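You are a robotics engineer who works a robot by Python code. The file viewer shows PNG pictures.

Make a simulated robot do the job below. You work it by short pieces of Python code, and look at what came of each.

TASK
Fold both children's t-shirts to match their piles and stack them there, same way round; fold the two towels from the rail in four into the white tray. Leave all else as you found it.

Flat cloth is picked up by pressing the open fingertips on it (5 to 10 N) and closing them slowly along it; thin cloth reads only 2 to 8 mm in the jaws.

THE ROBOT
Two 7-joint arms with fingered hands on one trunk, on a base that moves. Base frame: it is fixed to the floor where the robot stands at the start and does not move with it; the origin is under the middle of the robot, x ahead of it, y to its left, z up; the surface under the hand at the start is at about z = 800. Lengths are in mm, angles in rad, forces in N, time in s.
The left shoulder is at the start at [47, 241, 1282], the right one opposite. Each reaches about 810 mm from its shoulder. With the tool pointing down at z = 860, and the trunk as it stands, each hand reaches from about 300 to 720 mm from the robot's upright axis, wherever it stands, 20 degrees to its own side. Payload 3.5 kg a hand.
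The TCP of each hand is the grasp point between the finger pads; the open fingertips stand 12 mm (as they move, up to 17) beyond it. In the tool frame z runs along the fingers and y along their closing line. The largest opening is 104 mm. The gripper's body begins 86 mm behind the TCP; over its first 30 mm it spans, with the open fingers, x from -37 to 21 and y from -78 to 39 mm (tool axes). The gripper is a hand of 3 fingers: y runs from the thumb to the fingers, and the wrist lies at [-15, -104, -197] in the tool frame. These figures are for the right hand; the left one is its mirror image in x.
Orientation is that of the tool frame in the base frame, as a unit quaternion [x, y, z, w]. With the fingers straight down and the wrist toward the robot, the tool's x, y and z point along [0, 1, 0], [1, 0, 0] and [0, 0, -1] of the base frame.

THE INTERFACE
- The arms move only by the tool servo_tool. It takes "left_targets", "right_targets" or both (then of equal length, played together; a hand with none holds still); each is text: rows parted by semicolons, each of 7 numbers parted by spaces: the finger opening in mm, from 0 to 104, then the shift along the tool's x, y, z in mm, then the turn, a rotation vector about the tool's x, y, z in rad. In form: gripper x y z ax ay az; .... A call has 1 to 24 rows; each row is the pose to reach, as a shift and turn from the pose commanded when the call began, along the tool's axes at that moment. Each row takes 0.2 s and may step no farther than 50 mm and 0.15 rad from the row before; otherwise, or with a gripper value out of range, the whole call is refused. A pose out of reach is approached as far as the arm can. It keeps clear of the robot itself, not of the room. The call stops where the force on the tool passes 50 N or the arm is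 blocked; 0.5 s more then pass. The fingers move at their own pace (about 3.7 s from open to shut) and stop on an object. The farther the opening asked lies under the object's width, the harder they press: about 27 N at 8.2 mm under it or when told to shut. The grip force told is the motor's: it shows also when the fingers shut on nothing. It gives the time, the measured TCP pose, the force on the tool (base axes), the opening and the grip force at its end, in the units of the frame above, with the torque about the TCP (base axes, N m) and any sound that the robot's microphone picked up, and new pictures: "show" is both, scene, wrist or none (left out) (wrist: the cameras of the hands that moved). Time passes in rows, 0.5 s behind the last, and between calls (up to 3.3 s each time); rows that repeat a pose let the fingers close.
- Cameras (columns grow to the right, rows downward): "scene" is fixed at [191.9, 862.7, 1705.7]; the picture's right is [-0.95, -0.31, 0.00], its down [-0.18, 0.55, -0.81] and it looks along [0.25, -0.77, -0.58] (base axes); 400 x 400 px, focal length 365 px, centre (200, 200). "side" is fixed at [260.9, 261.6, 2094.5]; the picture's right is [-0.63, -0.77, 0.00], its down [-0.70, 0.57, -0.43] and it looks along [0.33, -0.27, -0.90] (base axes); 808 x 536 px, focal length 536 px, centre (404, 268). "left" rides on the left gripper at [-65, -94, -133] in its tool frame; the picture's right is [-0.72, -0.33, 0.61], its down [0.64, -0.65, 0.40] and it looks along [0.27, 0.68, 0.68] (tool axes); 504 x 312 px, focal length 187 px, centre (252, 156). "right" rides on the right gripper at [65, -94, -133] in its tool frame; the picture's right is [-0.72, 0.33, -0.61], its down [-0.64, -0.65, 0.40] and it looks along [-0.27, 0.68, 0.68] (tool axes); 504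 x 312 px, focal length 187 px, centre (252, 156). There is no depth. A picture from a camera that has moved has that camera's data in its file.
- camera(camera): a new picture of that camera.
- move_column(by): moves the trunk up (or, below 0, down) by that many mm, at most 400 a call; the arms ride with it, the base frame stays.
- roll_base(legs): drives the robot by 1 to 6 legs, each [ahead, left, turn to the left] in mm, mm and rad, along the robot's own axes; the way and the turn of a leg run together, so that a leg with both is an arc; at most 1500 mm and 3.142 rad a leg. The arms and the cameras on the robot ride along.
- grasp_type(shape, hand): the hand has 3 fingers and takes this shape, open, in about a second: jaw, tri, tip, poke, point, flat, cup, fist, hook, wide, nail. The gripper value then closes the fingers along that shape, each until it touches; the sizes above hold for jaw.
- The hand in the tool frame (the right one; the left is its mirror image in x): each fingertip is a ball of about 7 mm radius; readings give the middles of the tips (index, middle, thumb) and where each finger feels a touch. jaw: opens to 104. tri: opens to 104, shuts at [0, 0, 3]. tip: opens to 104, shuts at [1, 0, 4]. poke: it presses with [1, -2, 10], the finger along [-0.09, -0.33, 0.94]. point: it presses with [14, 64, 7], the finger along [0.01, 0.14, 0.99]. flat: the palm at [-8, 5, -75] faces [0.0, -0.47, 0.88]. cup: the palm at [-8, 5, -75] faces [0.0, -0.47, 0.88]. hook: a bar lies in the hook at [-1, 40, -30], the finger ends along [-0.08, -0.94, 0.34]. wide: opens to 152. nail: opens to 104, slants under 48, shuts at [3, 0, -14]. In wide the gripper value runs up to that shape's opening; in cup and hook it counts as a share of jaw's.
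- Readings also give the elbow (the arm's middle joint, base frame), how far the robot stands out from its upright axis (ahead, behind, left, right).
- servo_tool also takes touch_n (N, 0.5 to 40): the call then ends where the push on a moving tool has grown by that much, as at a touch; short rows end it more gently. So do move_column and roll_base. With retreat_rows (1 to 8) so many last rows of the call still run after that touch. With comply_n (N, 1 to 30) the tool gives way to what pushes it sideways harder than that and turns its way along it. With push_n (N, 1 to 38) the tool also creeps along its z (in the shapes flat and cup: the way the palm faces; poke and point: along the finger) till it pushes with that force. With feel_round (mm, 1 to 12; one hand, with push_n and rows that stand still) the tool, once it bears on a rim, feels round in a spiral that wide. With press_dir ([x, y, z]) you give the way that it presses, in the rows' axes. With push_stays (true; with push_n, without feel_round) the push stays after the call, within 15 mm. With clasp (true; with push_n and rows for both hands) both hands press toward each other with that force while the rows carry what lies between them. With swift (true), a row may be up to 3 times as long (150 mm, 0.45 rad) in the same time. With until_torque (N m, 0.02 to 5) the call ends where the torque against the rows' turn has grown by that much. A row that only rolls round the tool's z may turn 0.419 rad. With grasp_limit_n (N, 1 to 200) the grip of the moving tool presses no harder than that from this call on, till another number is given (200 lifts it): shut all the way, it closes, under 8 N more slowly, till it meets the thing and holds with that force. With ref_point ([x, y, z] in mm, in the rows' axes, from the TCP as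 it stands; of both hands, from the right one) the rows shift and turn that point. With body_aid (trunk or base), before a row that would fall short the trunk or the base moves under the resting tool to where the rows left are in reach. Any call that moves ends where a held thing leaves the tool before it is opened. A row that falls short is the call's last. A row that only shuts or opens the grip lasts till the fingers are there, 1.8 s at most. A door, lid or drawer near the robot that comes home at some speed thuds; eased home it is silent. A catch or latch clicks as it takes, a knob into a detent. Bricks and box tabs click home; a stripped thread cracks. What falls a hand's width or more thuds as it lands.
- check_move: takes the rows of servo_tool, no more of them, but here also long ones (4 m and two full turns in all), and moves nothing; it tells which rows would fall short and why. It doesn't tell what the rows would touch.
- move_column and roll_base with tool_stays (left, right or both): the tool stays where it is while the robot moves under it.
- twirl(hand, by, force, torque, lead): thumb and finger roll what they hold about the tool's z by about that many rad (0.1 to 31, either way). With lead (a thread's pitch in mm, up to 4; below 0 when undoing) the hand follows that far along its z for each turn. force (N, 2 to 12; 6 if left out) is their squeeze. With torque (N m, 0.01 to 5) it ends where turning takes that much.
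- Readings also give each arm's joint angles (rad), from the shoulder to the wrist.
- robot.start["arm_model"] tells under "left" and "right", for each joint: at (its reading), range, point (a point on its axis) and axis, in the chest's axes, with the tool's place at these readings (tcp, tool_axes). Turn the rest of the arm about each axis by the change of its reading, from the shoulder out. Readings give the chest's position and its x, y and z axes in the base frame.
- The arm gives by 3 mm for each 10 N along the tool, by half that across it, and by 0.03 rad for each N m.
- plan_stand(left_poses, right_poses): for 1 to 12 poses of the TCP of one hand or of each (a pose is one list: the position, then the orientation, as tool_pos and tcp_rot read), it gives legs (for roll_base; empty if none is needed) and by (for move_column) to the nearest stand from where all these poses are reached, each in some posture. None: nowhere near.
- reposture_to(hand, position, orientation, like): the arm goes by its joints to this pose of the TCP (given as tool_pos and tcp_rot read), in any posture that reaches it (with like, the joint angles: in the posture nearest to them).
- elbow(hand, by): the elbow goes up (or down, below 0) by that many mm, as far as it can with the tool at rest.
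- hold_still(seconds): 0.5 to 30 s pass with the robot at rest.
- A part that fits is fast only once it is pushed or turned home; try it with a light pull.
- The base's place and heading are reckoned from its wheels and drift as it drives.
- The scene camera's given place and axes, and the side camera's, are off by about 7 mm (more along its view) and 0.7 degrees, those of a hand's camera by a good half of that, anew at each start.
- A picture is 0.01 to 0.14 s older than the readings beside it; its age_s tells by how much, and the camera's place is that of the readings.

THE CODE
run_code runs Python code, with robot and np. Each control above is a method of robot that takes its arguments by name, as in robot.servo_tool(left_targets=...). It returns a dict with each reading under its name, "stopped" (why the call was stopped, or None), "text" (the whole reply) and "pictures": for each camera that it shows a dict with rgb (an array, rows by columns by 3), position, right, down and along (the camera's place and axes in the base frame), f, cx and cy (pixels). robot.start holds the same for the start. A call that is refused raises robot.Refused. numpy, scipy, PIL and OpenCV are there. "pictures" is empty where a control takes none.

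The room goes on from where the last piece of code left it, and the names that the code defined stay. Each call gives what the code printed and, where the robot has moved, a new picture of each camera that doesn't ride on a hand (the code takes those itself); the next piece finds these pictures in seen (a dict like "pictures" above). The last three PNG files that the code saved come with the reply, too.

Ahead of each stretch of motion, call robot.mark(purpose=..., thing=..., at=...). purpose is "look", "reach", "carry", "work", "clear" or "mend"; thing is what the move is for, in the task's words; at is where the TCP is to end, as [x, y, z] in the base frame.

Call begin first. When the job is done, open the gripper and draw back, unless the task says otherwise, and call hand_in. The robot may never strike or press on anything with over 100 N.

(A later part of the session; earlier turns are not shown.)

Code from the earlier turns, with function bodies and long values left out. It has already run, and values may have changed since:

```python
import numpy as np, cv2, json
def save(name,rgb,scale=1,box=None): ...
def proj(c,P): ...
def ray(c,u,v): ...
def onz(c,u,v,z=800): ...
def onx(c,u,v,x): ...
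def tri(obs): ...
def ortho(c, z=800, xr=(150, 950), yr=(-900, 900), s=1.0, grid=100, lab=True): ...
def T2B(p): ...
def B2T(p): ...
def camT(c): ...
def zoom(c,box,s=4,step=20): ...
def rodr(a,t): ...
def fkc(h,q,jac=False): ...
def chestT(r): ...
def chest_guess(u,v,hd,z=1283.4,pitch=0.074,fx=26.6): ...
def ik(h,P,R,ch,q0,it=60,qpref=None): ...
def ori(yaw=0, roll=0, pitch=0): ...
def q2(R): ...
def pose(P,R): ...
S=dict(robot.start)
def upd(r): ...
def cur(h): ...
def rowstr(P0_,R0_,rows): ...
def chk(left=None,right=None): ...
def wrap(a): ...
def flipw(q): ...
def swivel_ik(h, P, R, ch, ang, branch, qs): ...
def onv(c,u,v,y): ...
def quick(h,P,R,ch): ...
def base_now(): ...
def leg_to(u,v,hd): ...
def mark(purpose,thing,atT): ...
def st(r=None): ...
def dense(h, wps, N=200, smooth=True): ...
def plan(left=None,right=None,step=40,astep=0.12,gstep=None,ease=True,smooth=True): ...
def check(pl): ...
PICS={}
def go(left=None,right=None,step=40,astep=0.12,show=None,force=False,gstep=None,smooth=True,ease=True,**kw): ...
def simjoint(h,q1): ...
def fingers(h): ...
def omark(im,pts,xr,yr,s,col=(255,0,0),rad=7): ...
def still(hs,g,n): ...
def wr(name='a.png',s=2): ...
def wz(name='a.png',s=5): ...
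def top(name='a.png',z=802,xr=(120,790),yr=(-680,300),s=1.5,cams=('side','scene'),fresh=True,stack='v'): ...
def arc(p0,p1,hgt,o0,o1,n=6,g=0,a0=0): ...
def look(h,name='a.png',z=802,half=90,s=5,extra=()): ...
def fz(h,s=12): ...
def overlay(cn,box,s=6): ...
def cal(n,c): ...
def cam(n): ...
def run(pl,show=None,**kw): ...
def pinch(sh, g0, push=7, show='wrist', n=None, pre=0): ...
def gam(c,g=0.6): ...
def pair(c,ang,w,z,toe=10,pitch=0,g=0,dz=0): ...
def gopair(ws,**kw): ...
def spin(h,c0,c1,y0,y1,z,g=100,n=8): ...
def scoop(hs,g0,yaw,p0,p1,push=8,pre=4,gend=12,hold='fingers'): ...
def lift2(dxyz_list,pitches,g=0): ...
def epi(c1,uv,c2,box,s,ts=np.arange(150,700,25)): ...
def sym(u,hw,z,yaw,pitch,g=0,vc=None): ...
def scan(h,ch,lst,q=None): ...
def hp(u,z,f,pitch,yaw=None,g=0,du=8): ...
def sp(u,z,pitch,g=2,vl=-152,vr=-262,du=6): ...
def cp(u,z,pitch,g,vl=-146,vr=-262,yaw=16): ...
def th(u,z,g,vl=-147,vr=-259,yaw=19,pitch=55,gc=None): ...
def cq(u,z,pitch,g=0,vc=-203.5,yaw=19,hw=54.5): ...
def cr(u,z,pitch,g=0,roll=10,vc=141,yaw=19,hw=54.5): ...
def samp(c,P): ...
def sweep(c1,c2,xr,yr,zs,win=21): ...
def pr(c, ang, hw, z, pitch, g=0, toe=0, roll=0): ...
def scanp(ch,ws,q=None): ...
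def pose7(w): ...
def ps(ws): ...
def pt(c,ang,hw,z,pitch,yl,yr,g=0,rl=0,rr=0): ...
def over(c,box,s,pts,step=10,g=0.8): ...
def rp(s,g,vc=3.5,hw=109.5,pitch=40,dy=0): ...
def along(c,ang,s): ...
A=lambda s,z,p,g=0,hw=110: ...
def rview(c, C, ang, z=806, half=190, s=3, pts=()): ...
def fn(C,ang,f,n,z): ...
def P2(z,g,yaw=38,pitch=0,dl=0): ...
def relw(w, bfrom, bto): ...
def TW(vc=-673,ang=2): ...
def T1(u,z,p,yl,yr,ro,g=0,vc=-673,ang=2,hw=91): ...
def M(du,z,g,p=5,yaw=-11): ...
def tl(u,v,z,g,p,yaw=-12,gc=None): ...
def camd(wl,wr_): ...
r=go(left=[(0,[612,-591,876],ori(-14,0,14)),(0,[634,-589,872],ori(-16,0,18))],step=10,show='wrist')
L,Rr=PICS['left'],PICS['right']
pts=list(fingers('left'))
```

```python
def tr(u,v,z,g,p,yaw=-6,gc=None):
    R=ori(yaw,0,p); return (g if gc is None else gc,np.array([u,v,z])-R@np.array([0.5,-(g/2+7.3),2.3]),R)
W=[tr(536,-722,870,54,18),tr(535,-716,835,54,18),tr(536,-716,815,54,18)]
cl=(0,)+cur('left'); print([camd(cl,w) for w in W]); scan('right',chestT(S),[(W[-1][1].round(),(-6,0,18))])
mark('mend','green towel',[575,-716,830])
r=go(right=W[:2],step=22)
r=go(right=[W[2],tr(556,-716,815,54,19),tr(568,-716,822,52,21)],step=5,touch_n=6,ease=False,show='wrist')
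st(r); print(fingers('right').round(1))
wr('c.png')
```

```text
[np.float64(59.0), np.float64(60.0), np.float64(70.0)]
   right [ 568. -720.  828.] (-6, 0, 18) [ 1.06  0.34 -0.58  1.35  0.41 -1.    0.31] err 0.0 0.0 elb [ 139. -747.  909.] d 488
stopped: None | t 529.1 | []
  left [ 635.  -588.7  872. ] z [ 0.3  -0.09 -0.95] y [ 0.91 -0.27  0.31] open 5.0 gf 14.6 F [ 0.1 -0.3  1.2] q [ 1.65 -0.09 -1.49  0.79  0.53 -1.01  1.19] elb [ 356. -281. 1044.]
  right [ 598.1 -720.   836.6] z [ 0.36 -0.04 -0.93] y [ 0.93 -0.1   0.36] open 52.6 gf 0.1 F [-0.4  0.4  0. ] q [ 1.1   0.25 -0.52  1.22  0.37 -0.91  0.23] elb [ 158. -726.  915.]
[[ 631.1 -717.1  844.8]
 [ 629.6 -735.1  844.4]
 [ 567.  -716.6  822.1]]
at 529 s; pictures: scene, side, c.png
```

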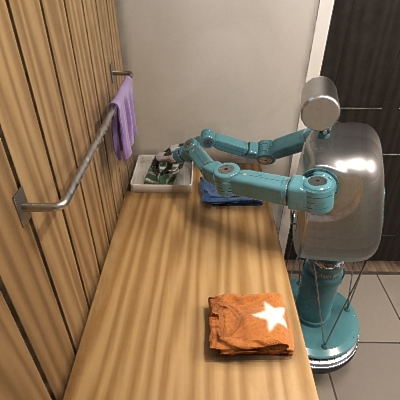

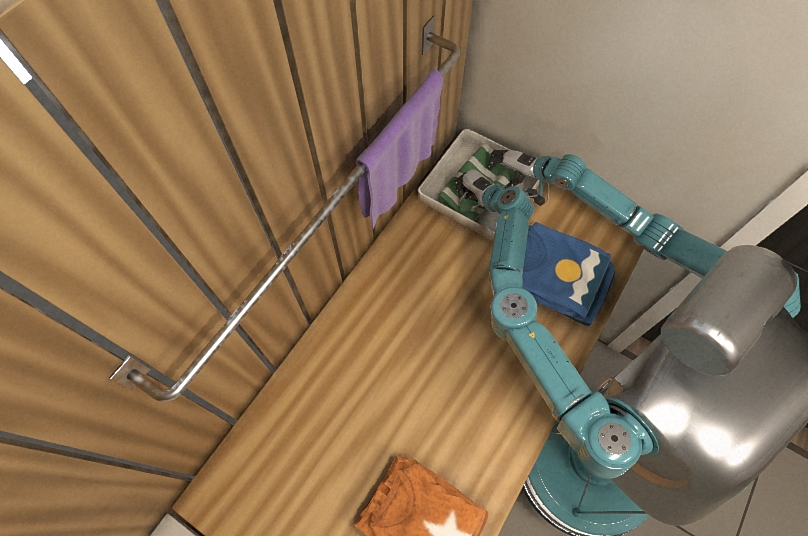

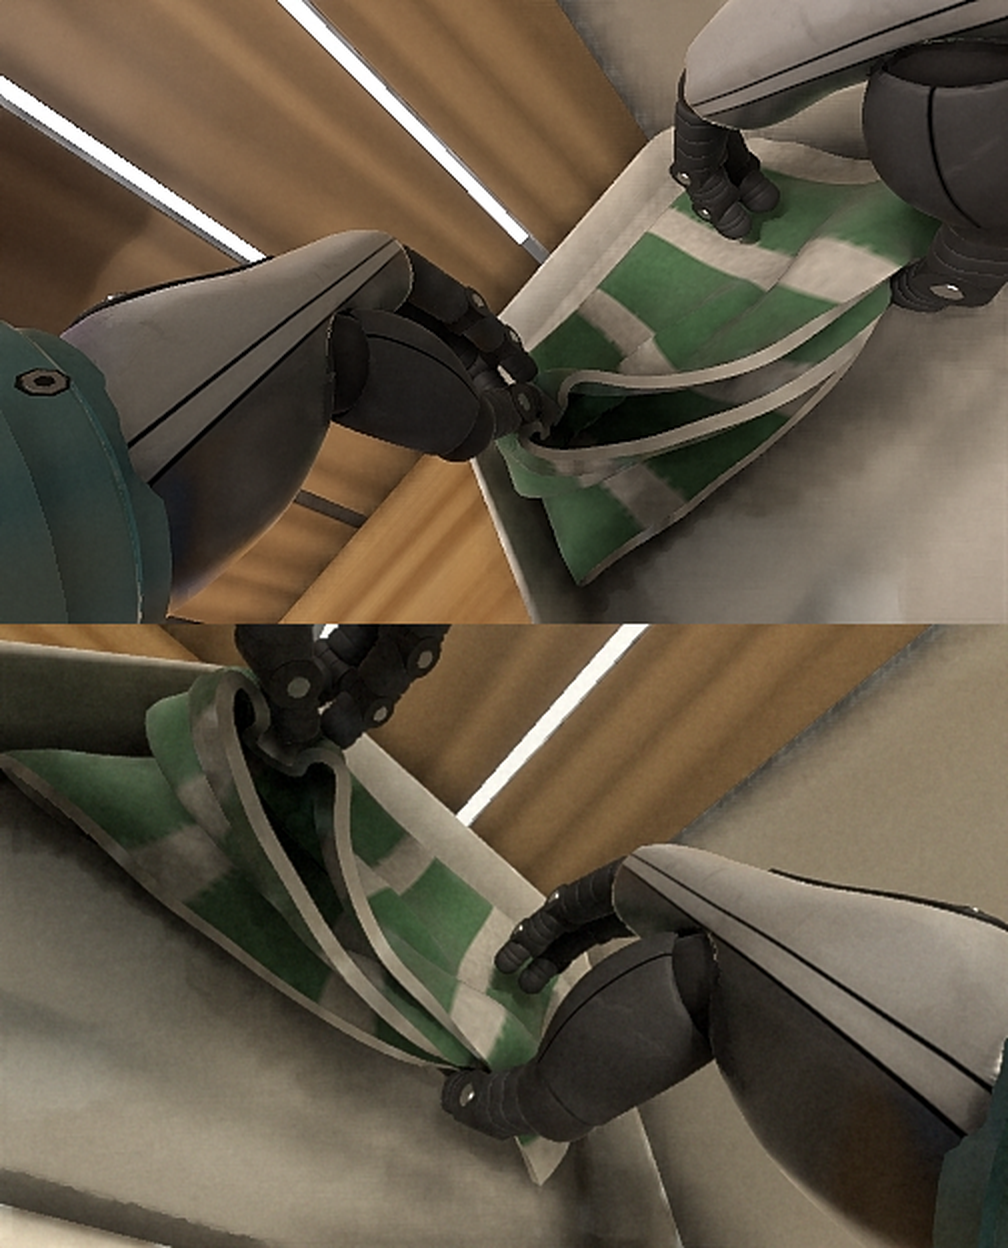

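```python
L,Rr=PICS['left'],PICS['right']
save('a.png',np.hstack([zoom(gam(L,.5),(380,100,490,220),7,0),zoom(gam(Rr,.5),(170,160,290,280),7,0)]))
pts=list(fingers('left'))+list(fingers('right'))
save('b.png',np.hstack([rview(gam(c,.6),(610,-670),0,z=815,half=150,s=2.6,pts=pts) for c in(L,Rr)]))
print(r.get('right_touch'))
```

```text
None
at 529 s; pictures: a.png, b.png
```

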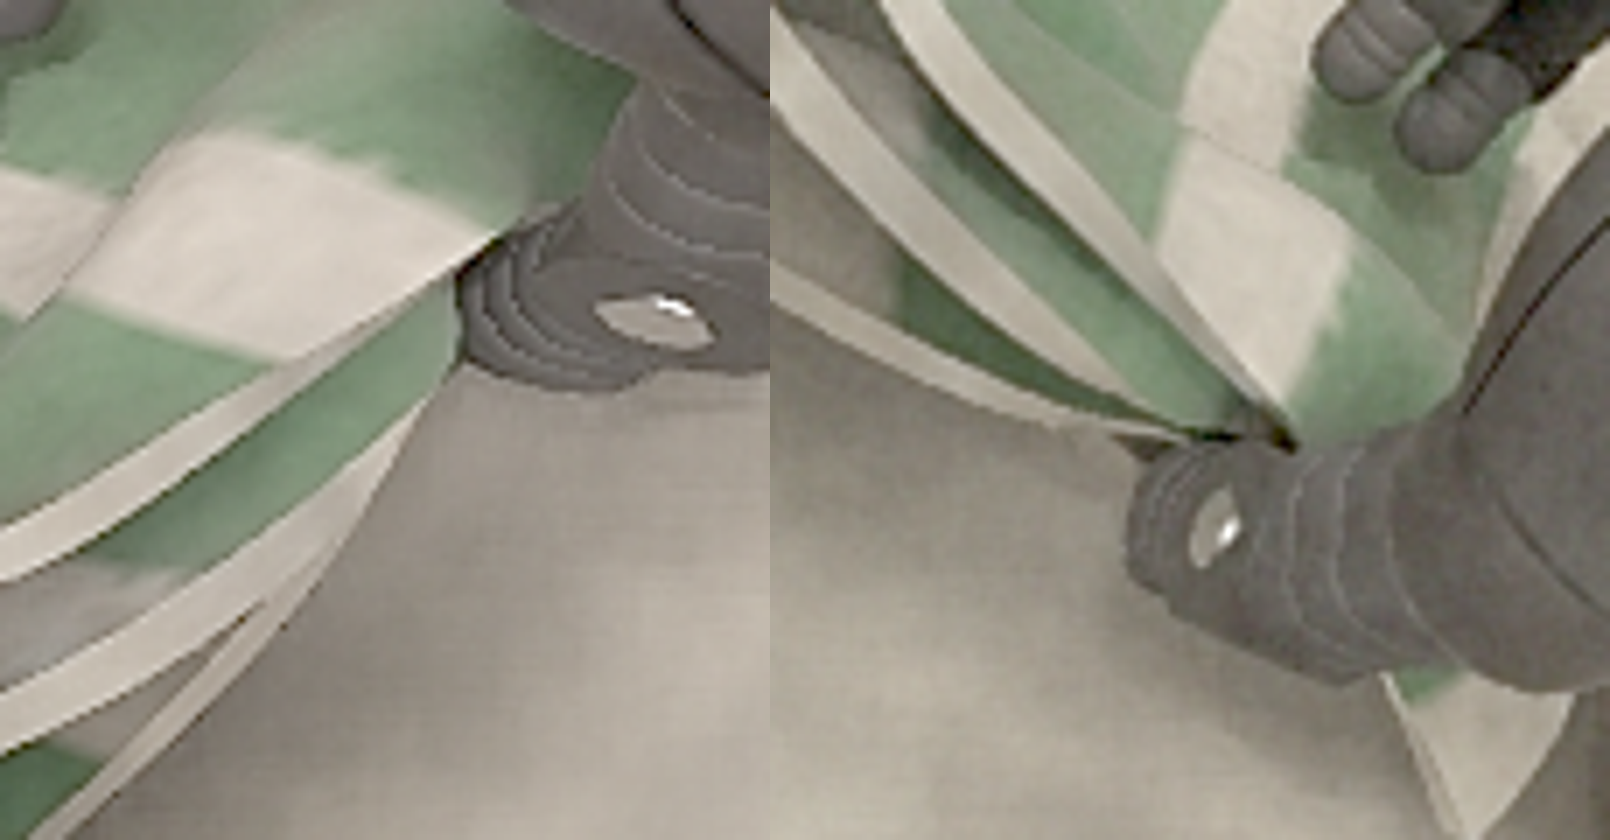

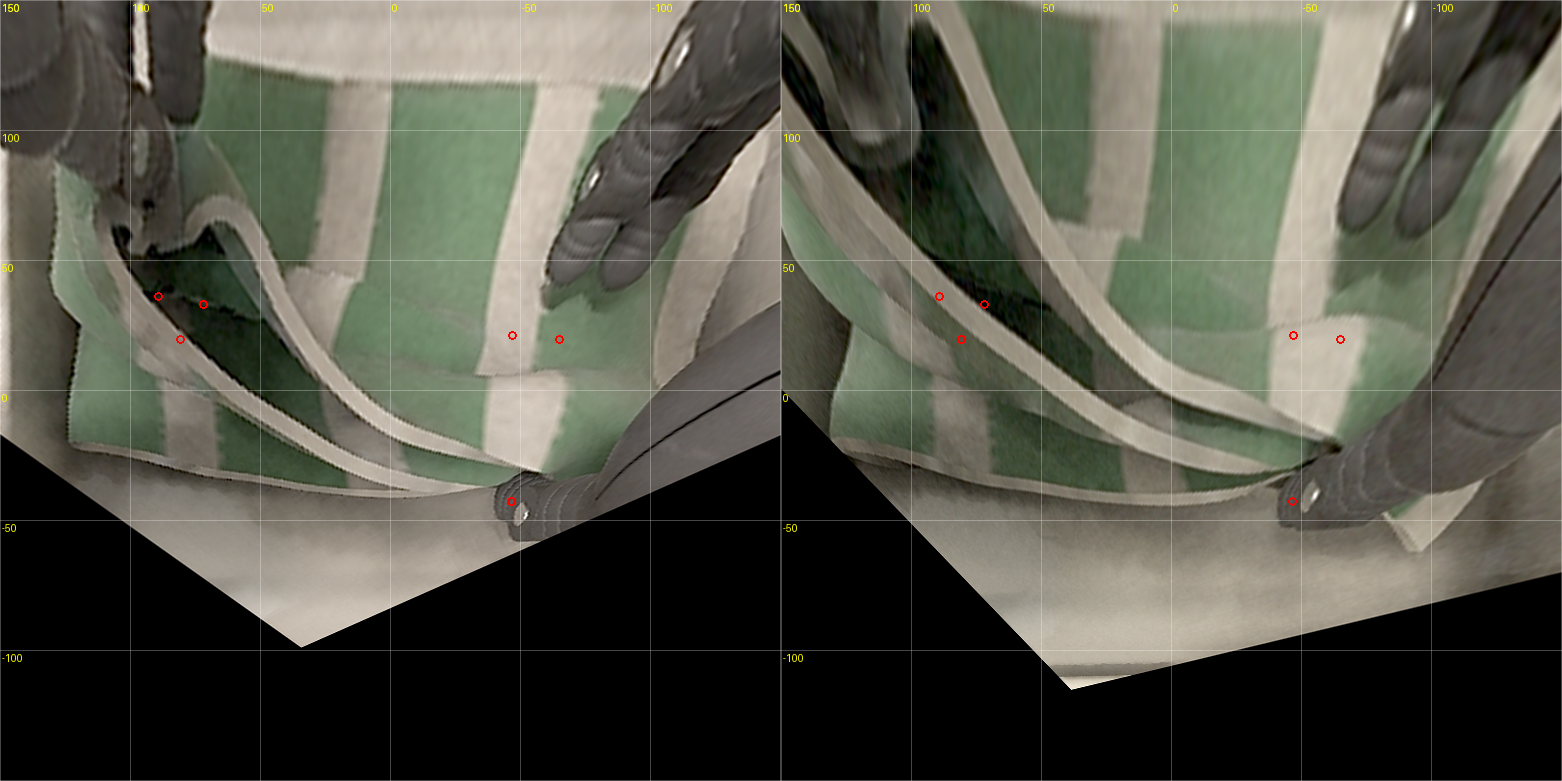

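```python
r=go(right=[tr(572,-716,828,46,20),tr(573,-716,828,24,17),tr(573,-716,828,0,15),tr(573,-716,828,0,15)],step=8,gstep=5,ease=False,grasp_limit_n=14)
st(r)
r=go(right=[tr(574,-716,832,0,15),tr(592,-717,866,0,17)],step=8,show='wrist')
st(r); print(S['right_fingertips'])
wr('c.png')
```

```text
stopped: None | t 531.7 | []
  left [ 634.9 -588.7  872. ] z [ 0.3  -0.09 -0.95] y [ 0.91 -0.27  0.31] open 5.0 gf 13.9 F [ 0.3 -0.2  1.2] q [ 1.65 -0.09 -1.49  0.79  0.53 -1.01  1.19] elb [ 356. -281. 1044.]
  right [ 579.6 -717.2  831.9] z [ 0.26 -0.03 -0.97] y [ 0.96 -0.1   0.26] open 12.7 gf 13.9 F [1.1 0.6 1. ] q [ 1.11  0.26 -0.52  1.25  0.4  -1.04  0.23] elb [ 157. -729.  917.]
stopped: None | t 533.6 | []
  left [ 635.  -588.7  871.9] z [ 0.3  -0.09 -0.95] y [ 0.91 -0.27  0.31] open 5.0 gf 13.9 F [ 0.2 -0.2  1.2] q [ 1.65 -0.09 -1.49  0.79  0.53 -1.01  1.19] elb [ 356. -281. 1044.]
  right [ 598.1 -718.3  870.3] z [ 0.29 -0.03 -0.96] y [ 0.95 -0.1   0.29] open 11.6 gf 13.9 F [-0.2  0.3 -0.6] q [ 1.2   0.23 -0.52  1.2   0.41 -1.06  0.21] elb [ 175. -727.  939.]
[[5.6, 11.7, 4.2], [-11.2, 10.7, 3.9], [-0.2, -8.0, 0.9]]
at 534 s; pictures: scene, side, c.png
```

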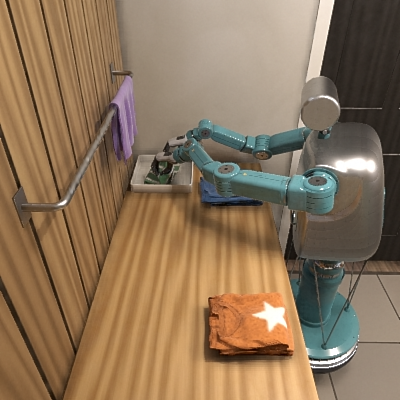

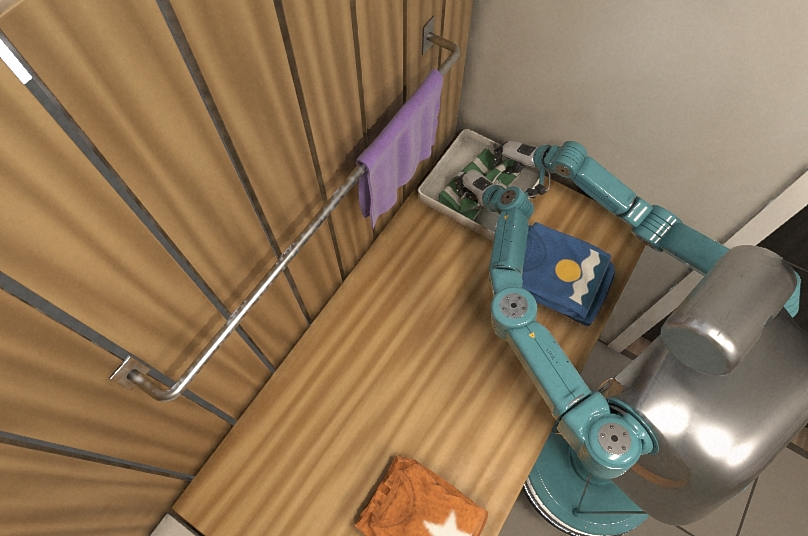

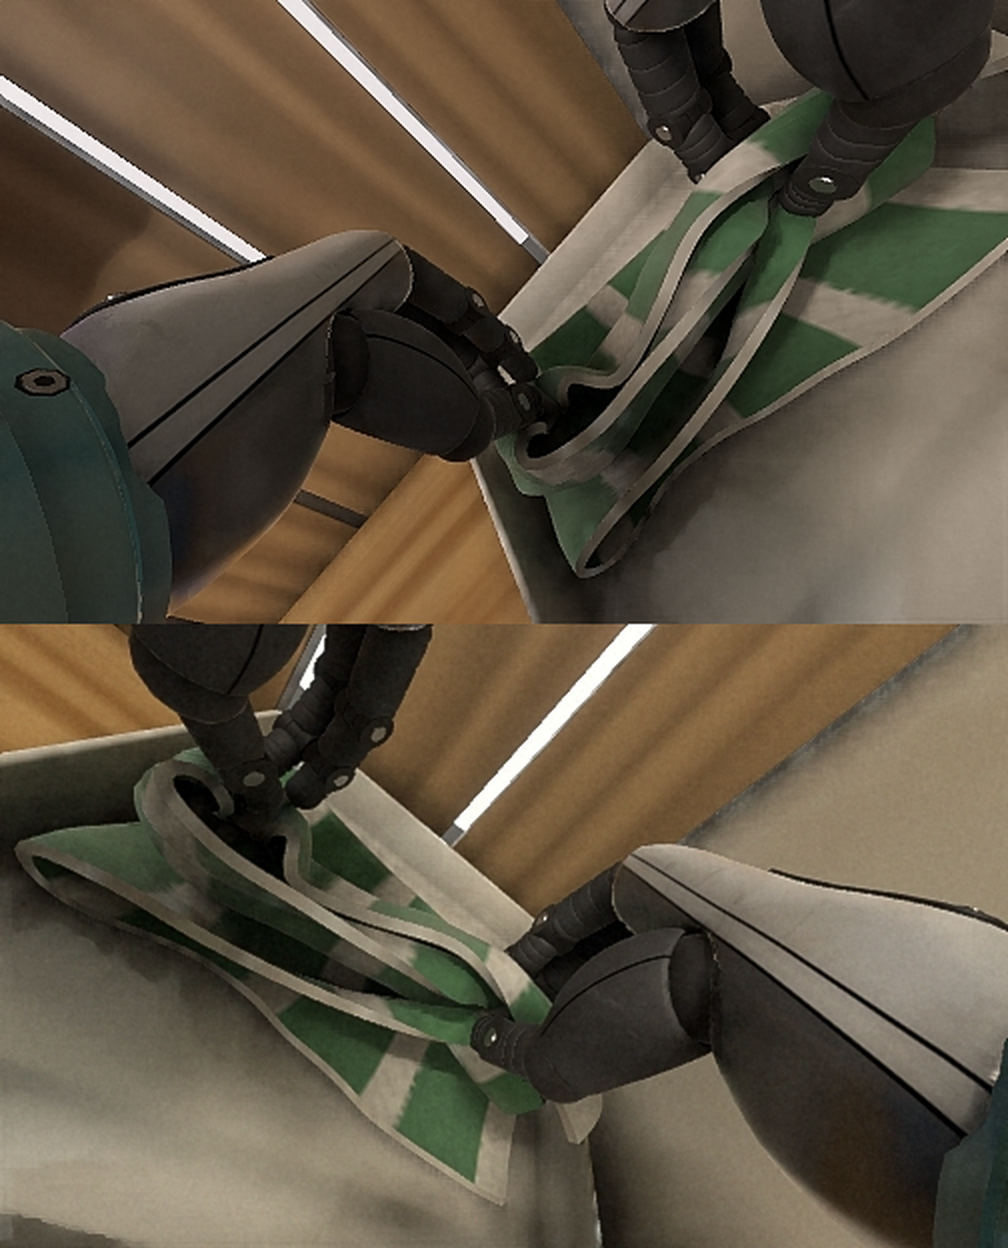

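```python
WL=[tl(610,-585,850,0,19,yaw=-19),tl(593,-582,832,0,20,yaw=-21),tl(592,-582,826,0,20,yaw=-22)]
WR=[tr(585,-717,850,0,16,yaw=-3),tr(568,-717,832,0,16,yaw=0),tr(566,-717,826,0,16,yaw=1)]
WL2=[tl(594,-583,825,14,19,yaw=-22),tl(595,-583,825,36,14,yaw=-22),tl(595,-583,825,64,12,yaw=-22)]
WR2=[tr(567,-717,824,14,15,yaw=2),tr(568,-717,821,40,13,yaw=3),tr(568,-717,818,84,11,yaw=3)]
print([camd(a,b) for a,b in zip(WL+WL2,WR+WR2)])
mark('mend','green towel',[600,-650,832])
r=go(left=WL,right=WR,step=9,show='wrist')
st(r); print(fingers('left').round(1),fingers('right').round(1))
print(check(plan(WL2,WR2,step=9,gstep=5)))
for n in ['side','scene']: cam(n)
save('b.png',np.hstack([over(PICS['side'],(410,100,580,260),4.5,[],20),over(PICS['scene'],(120,110,210,200),8,[],20)]))
wr('c.png')
```

```text
[np.float64(43.0), np.float64(57.0), np.float64(62.0), np.float64(60.0), np.float64(53.0), np.float64(45.0)]
stopped: None | t 535.4 | []
  left [ 598.3 -583.1  831.3] z [ 0.32 -0.12 -0.94] y [ 0.87 -0.35  0.35] open 4.8 gf 13.6 F [0.5 0.8 4.7] q [ 1.58  0.04 -1.58  1.09  0.4  -1.02  1.33] elb [ 368. -244. 1019.]
  right [ 572.6 -716.5  831.2] z [ 0.28  0.   -0.96] y [0.96 0.01 0.28] open 11.4 gf 14.1 F [0.6 0.3 1.7] q [ 1.09  0.3  -0.51  1.27  0.55 -1.    0.08] elb [ 149. -740.  914.]
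[[ 605.5 -593.5  830.1]
 [ 609.3 -576.   831.2]
 [ 593.  -583.3  828.3]] [[ 585.4 -710.3  831.7]
 [ 584.5 -727.9  832.1]
 [ 564.7 -715.7  827.9]]
every row is in reach
at 535 s; pictures: scene, side, b.png, c.png
```

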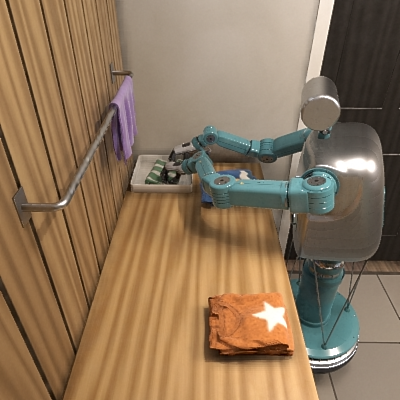

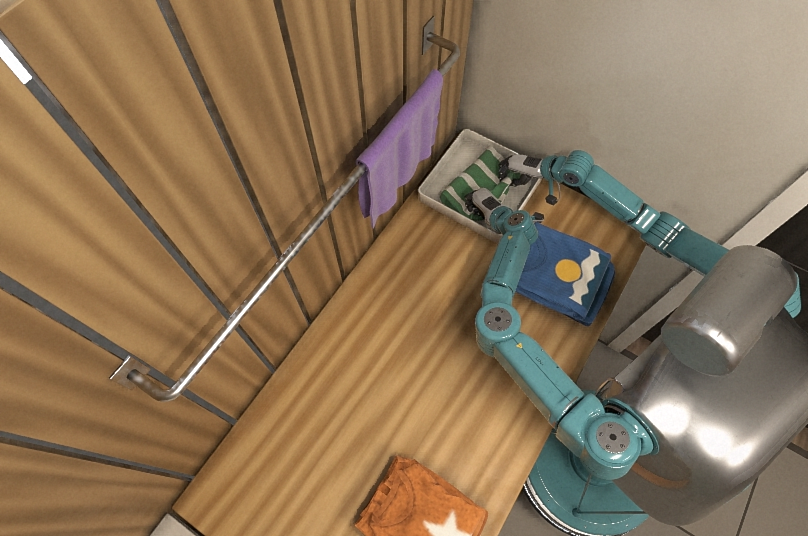

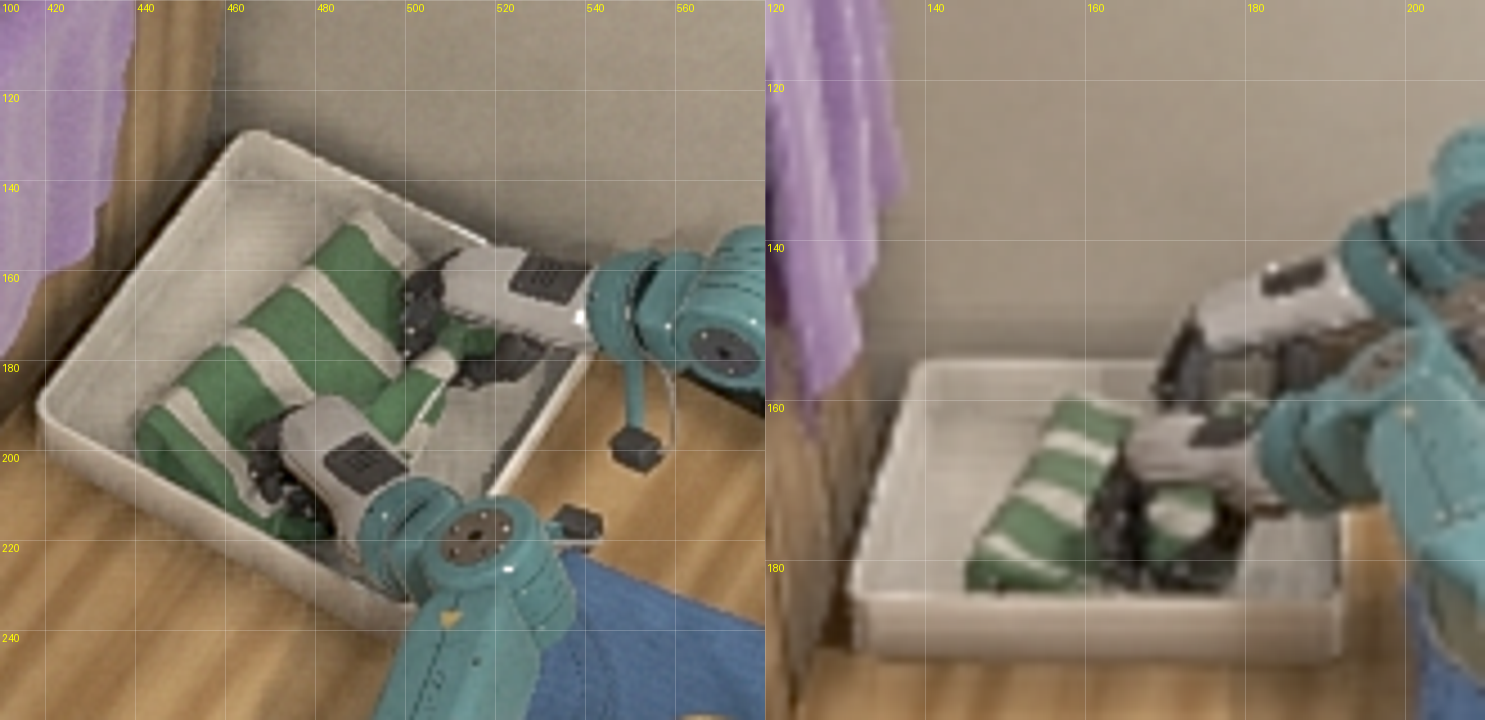

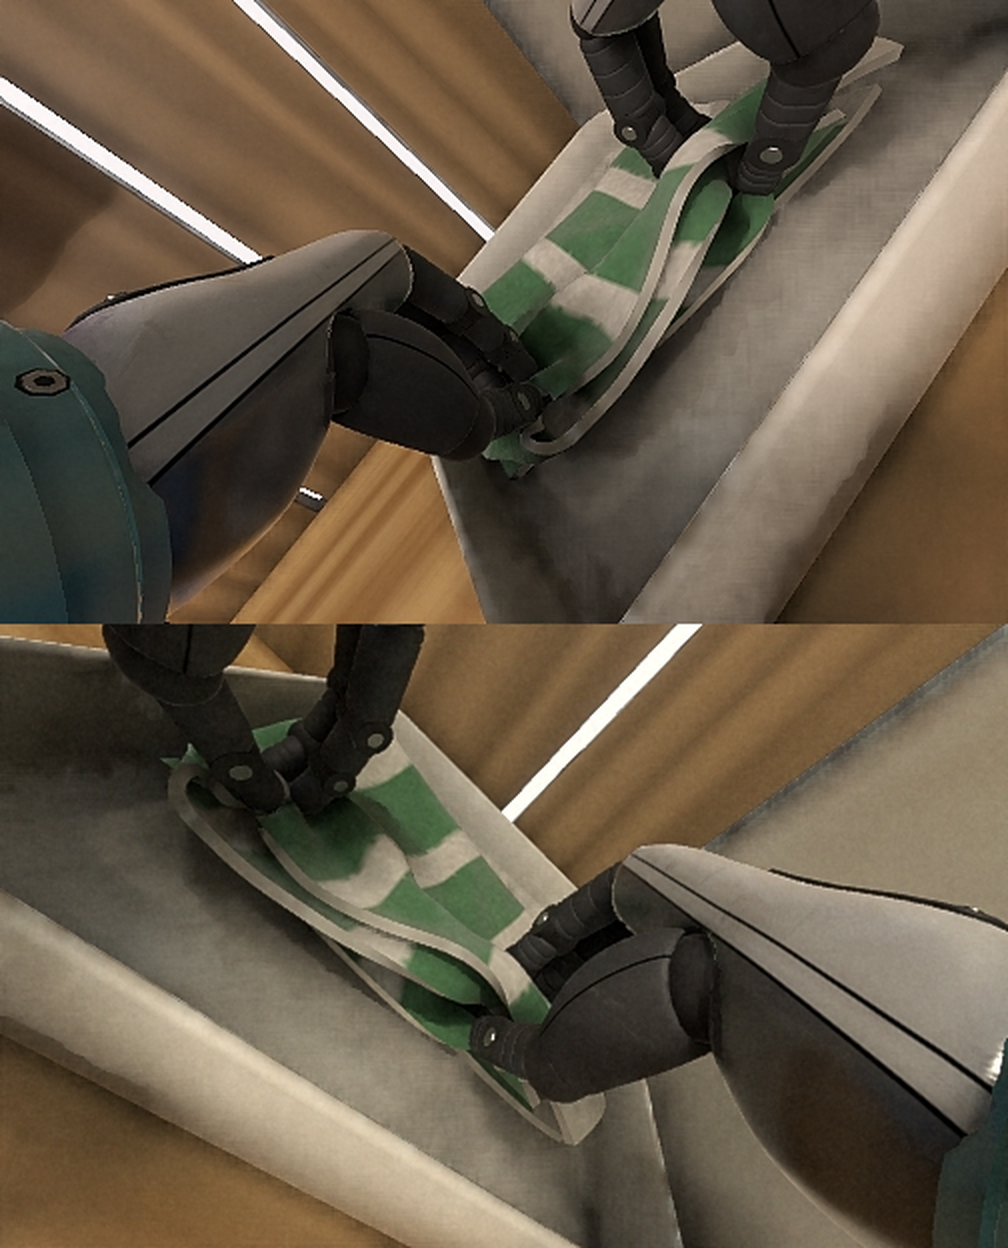

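```python
for n in ['side','scene','left','right']: cam(n)
wr('a.png',2)
save('b.png',PICS['side']['rgb'],1.6)
st()
```

```text
  left [ 598.3 -583.1  831.3] z [ 0.32 -0.12 -0.94] y [ 0.87 -0.35  0.35] open 4.8 gf 13.6 F [0.5 0.8 4.7] q [ 1.58  0.04 -1.58  1.09  0.4  -1.02  1.33] elb [ 368. -244. 1019.]
  right [ 572.6 -716.5  831.2] z [ 0.28  0.   -0.96] y [0.96 0.01 0.28] open 11.4 gf 14.1 F [0.6 0.3 1.7] q [ 1.09  0.3  -0.51  1.27  0.55 -1.    0.08] elb [ 149. -740.  914.]
at 535 s; pictures: a.png, b.png
```

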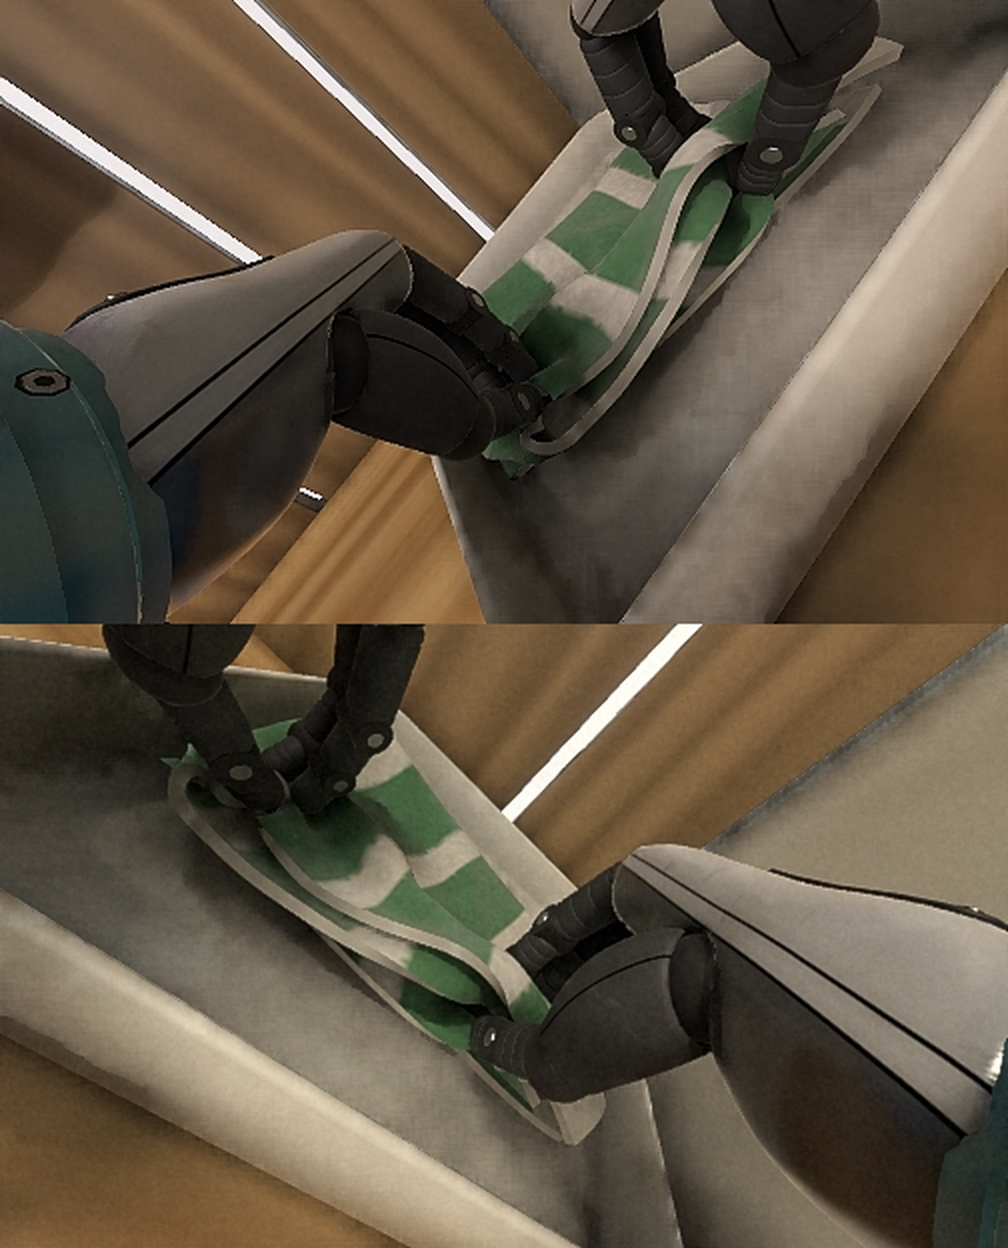

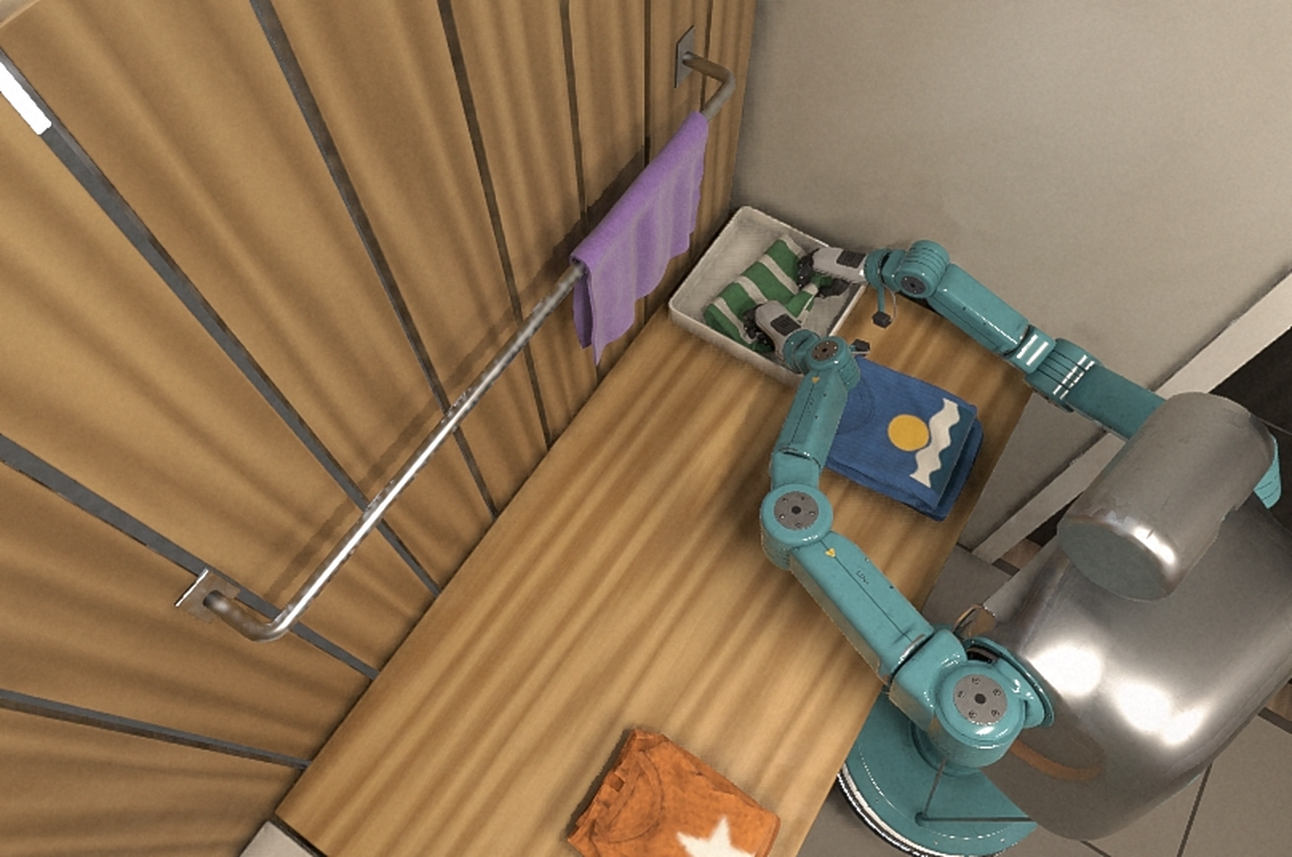

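```python
print(fingers('left').round(1));print(fingers('right').round(1))
PR,RR=cur('right');PL,RL=cur('left')
WR3=[(18,PR+[3,0,1],RR),(34,PR+[3,0,3],RR),(52,PR+[3,0,5],RR)]
for a,b in zip(WL2,WR3): print(camd(a,b))
up=[((64,WL2[-1][1]+[-2,0,25],WL2[-1][2]),(52,PR+[-2,0,30],RR)),((60,np.array([600,-575,925]),ori(-20,0,16)),(52,np.array([560,-722,925]),RR))]
for a,b in up: print(camd(a,b))
print(check(plan(WL2+[u[0] for u in up],WR3+[u[1] for u in up],step=10,gstep=5)))
save('a.png',zoom(gam(PICS['side'],0.8),(410,120,560,250),7,10))
```

```text
[[ 605.5 -593.5  830.1]
 [ 609.3 -576.   831.2]
 [ 593.  -583.3  828.3]]
[[ 585.4 -710.3  831.7]
 [ 584.5 -727.9  832.1]
 [ 564.7 -715.7  827.9]]
58.0
58.0
64.0
67.0
72.0
every row is in reach
at 535 s; pictures: scene, side, a.png
```

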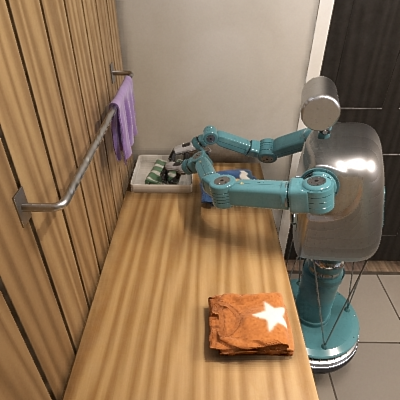

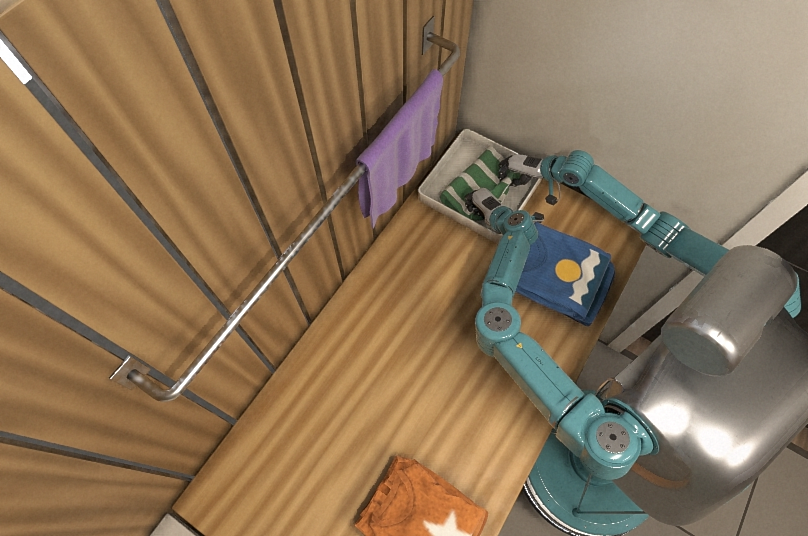

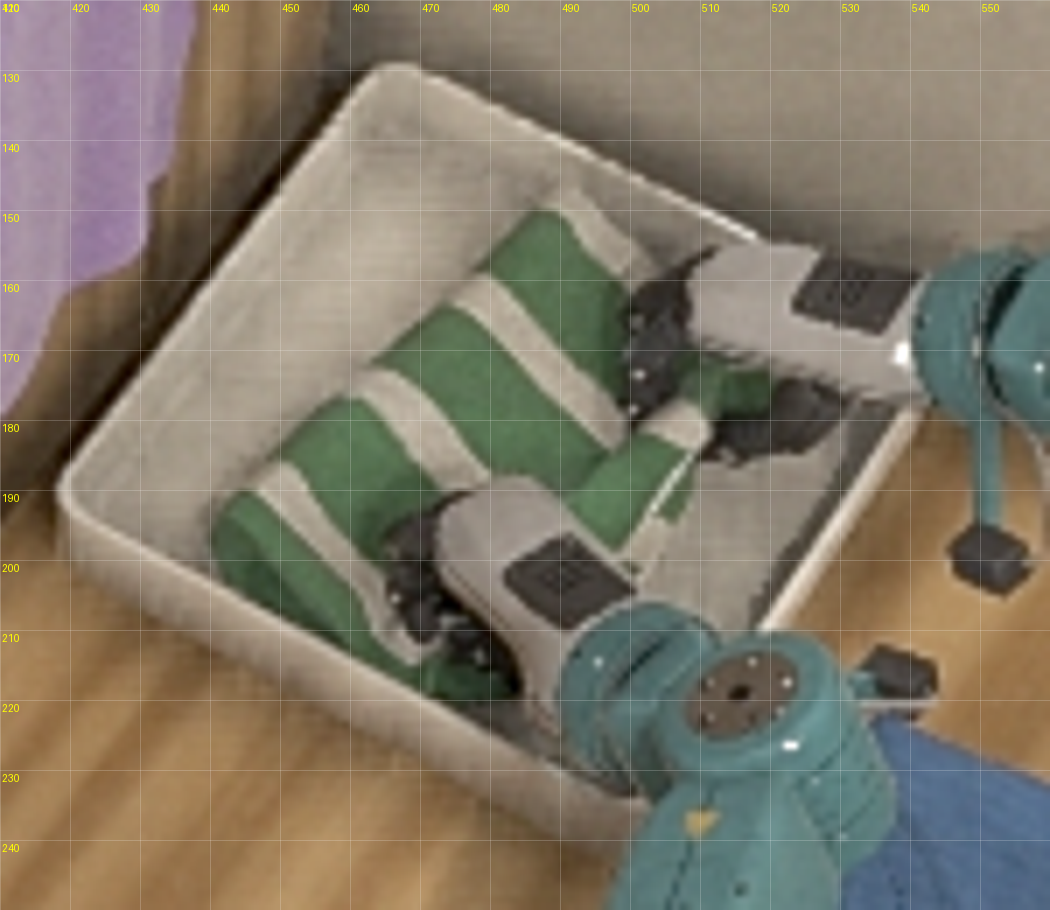

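```python
mark('clear','green towel',WL2[-1][1])
r=go(left=WL2,right=WR3,step=8,gstep=5,show='wrist')
st(r);cam('side')
wr('a.png',2)
save('b.png',zoom(gam(PICS['side'],0.8),(410,120,560,250),7,10))
```

```text
stopped: None | t 538.9 | []
  left [ 629.8 -596.6  835.3] z [ 0.19 -0.08 -0.98] y [ 0.91 -0.37  0.2 ] open 62.4 gf 0.0 F [ 1.5 -0.7  7.6] q [ 1.62 -0.18 -1.47  0.56  0.71 -0.86  0.93] elb [ 341. -303. 1037.]
  right [ 575.1 -717.   835. ] z [ 0.28  0.   -0.96] y [0.96 0.01 0.28] open 50.8 gf 0.0 F [-0.4  0.5 -0.2] q [ 1.1   0.29 -0.51  1.26  0.55 -1.01  0.07] elb [ 151. -740.  918.]
at 539 s; pictures: scene, side, a.png, b.png
```

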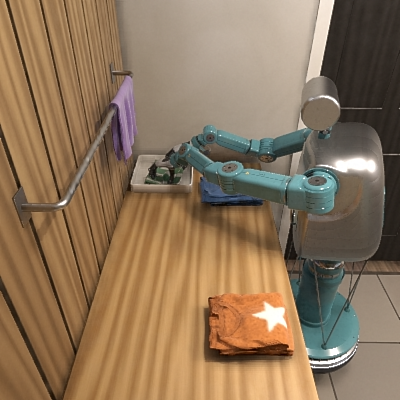

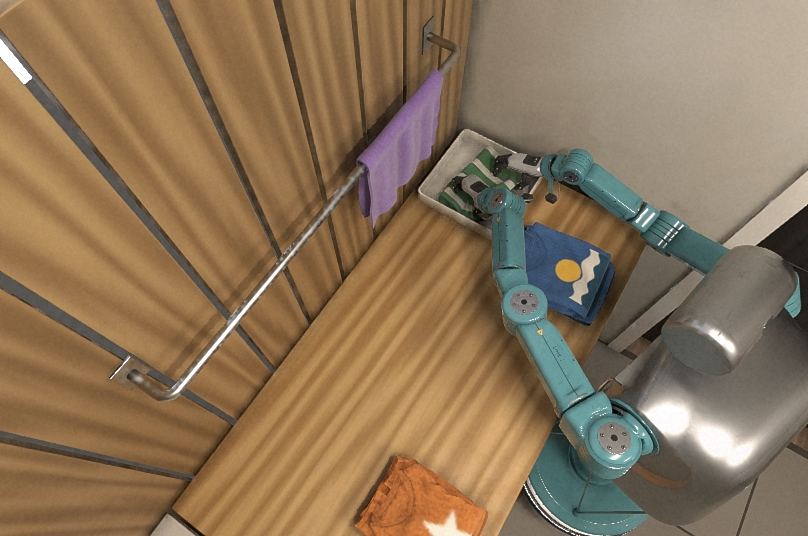

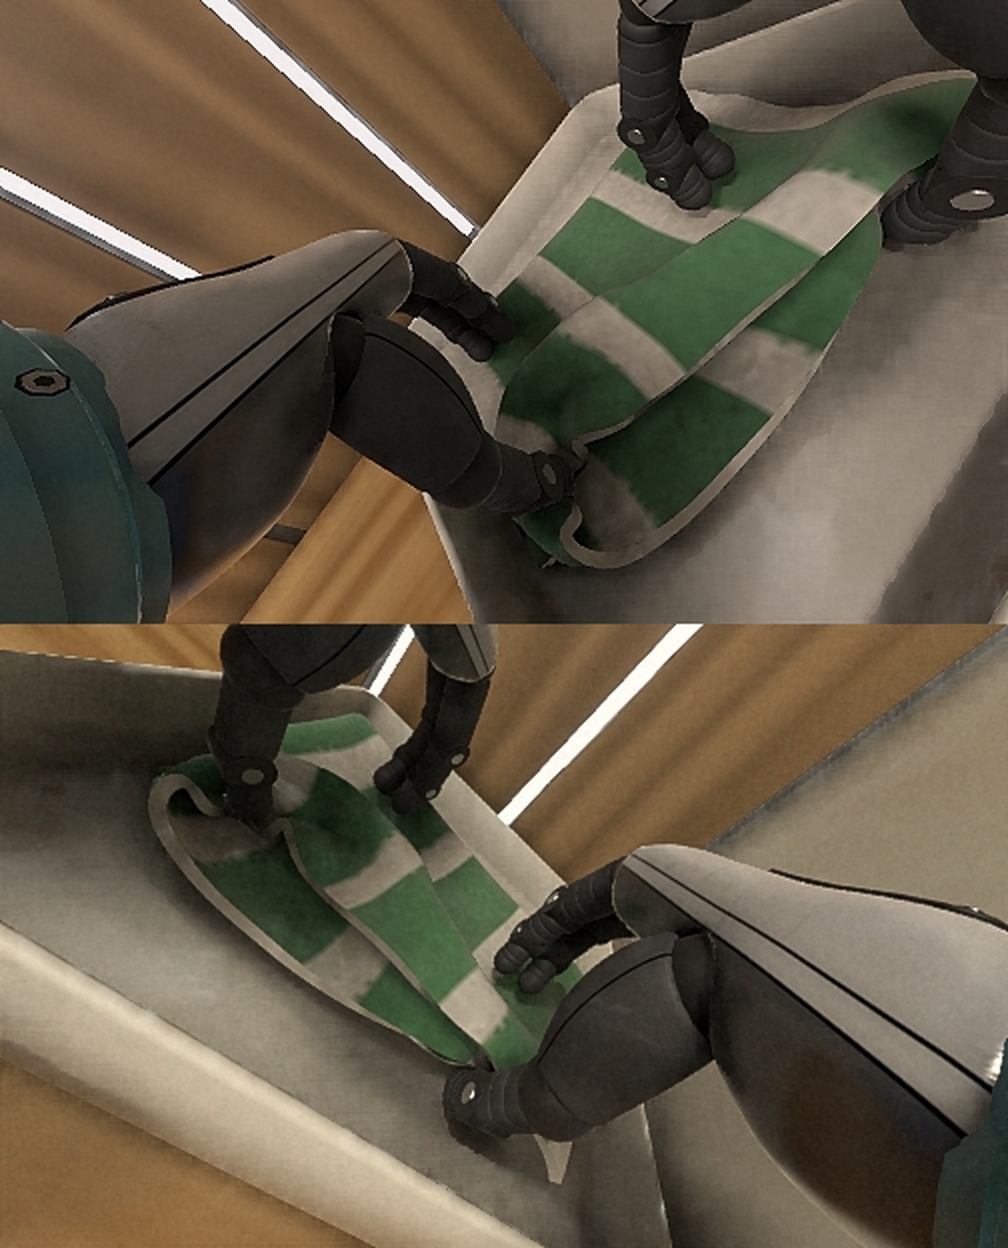

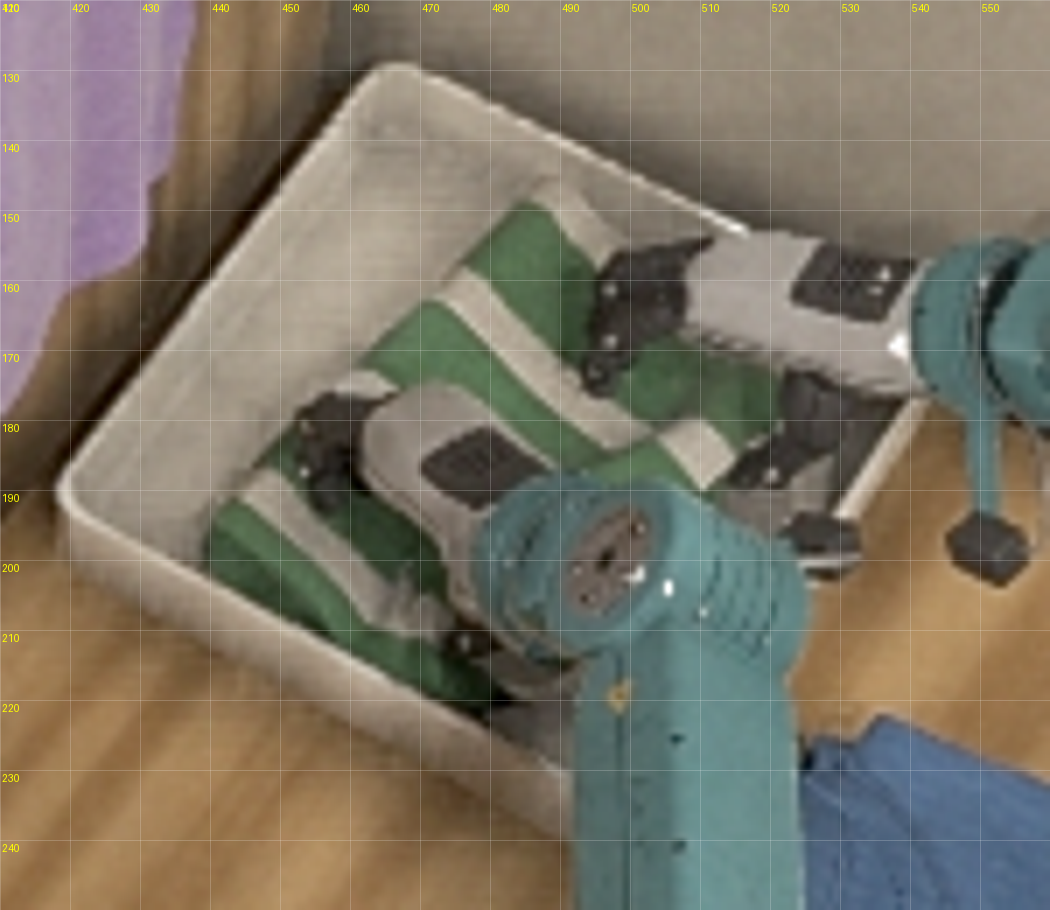

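```python
PR,RR=cur('right');PL,RL=cur('left')
WLu=[(64,PL+[-6,2,3],RL),(64,PL+[-12,5,22],RL),(60,np.array([600,-575,915]),ori(-20,0,16))]
WRu=[(52,PR+[-13,0,3],RR),(52,PR+[-17,0,22],RR),(52,np.array([556,-722,915]),RR)]
for a,b in zip(WLu,WRu): print(camd(a,b))
mark('clear','green towel',WLu[-1][1])
r=go(left=WLu,right=WRu,step=12,show='wrist')
st(r);cam('side')
wr('a.png',2)
save('b.png',zoom(gam(PICS['side'],0.8),(410,120,560,250),7,10))
```

```text
72.0
72.0
73.0
stopped: None | t 541.4 | []
  left [ 600.2 -574.6  912. ] z [ 0.26 -0.1  -0.96] y [ 0.9  -0.32  0.28] open 61.4 gf 0.1 F [ 0.4 -0.4  0.3] q [ 1.72  0.05 -1.49  1.12  0.62 -1.17  1.19] elb [ 376. -241. 1066.]
  right [ 556.8 -722.   915. ] z [ 0.28  0.01 -0.96] y [0.96 0.01 0.28] open 51.0 gf 0.1 F [-0.5  0.7 -0.4] q [ 1.19  0.36 -0.49  1.42  0.6  -1.22  0.13] elb [ 156. -760.  944.]
at 541 s; pictures: scene, side, a.png, b.png
```

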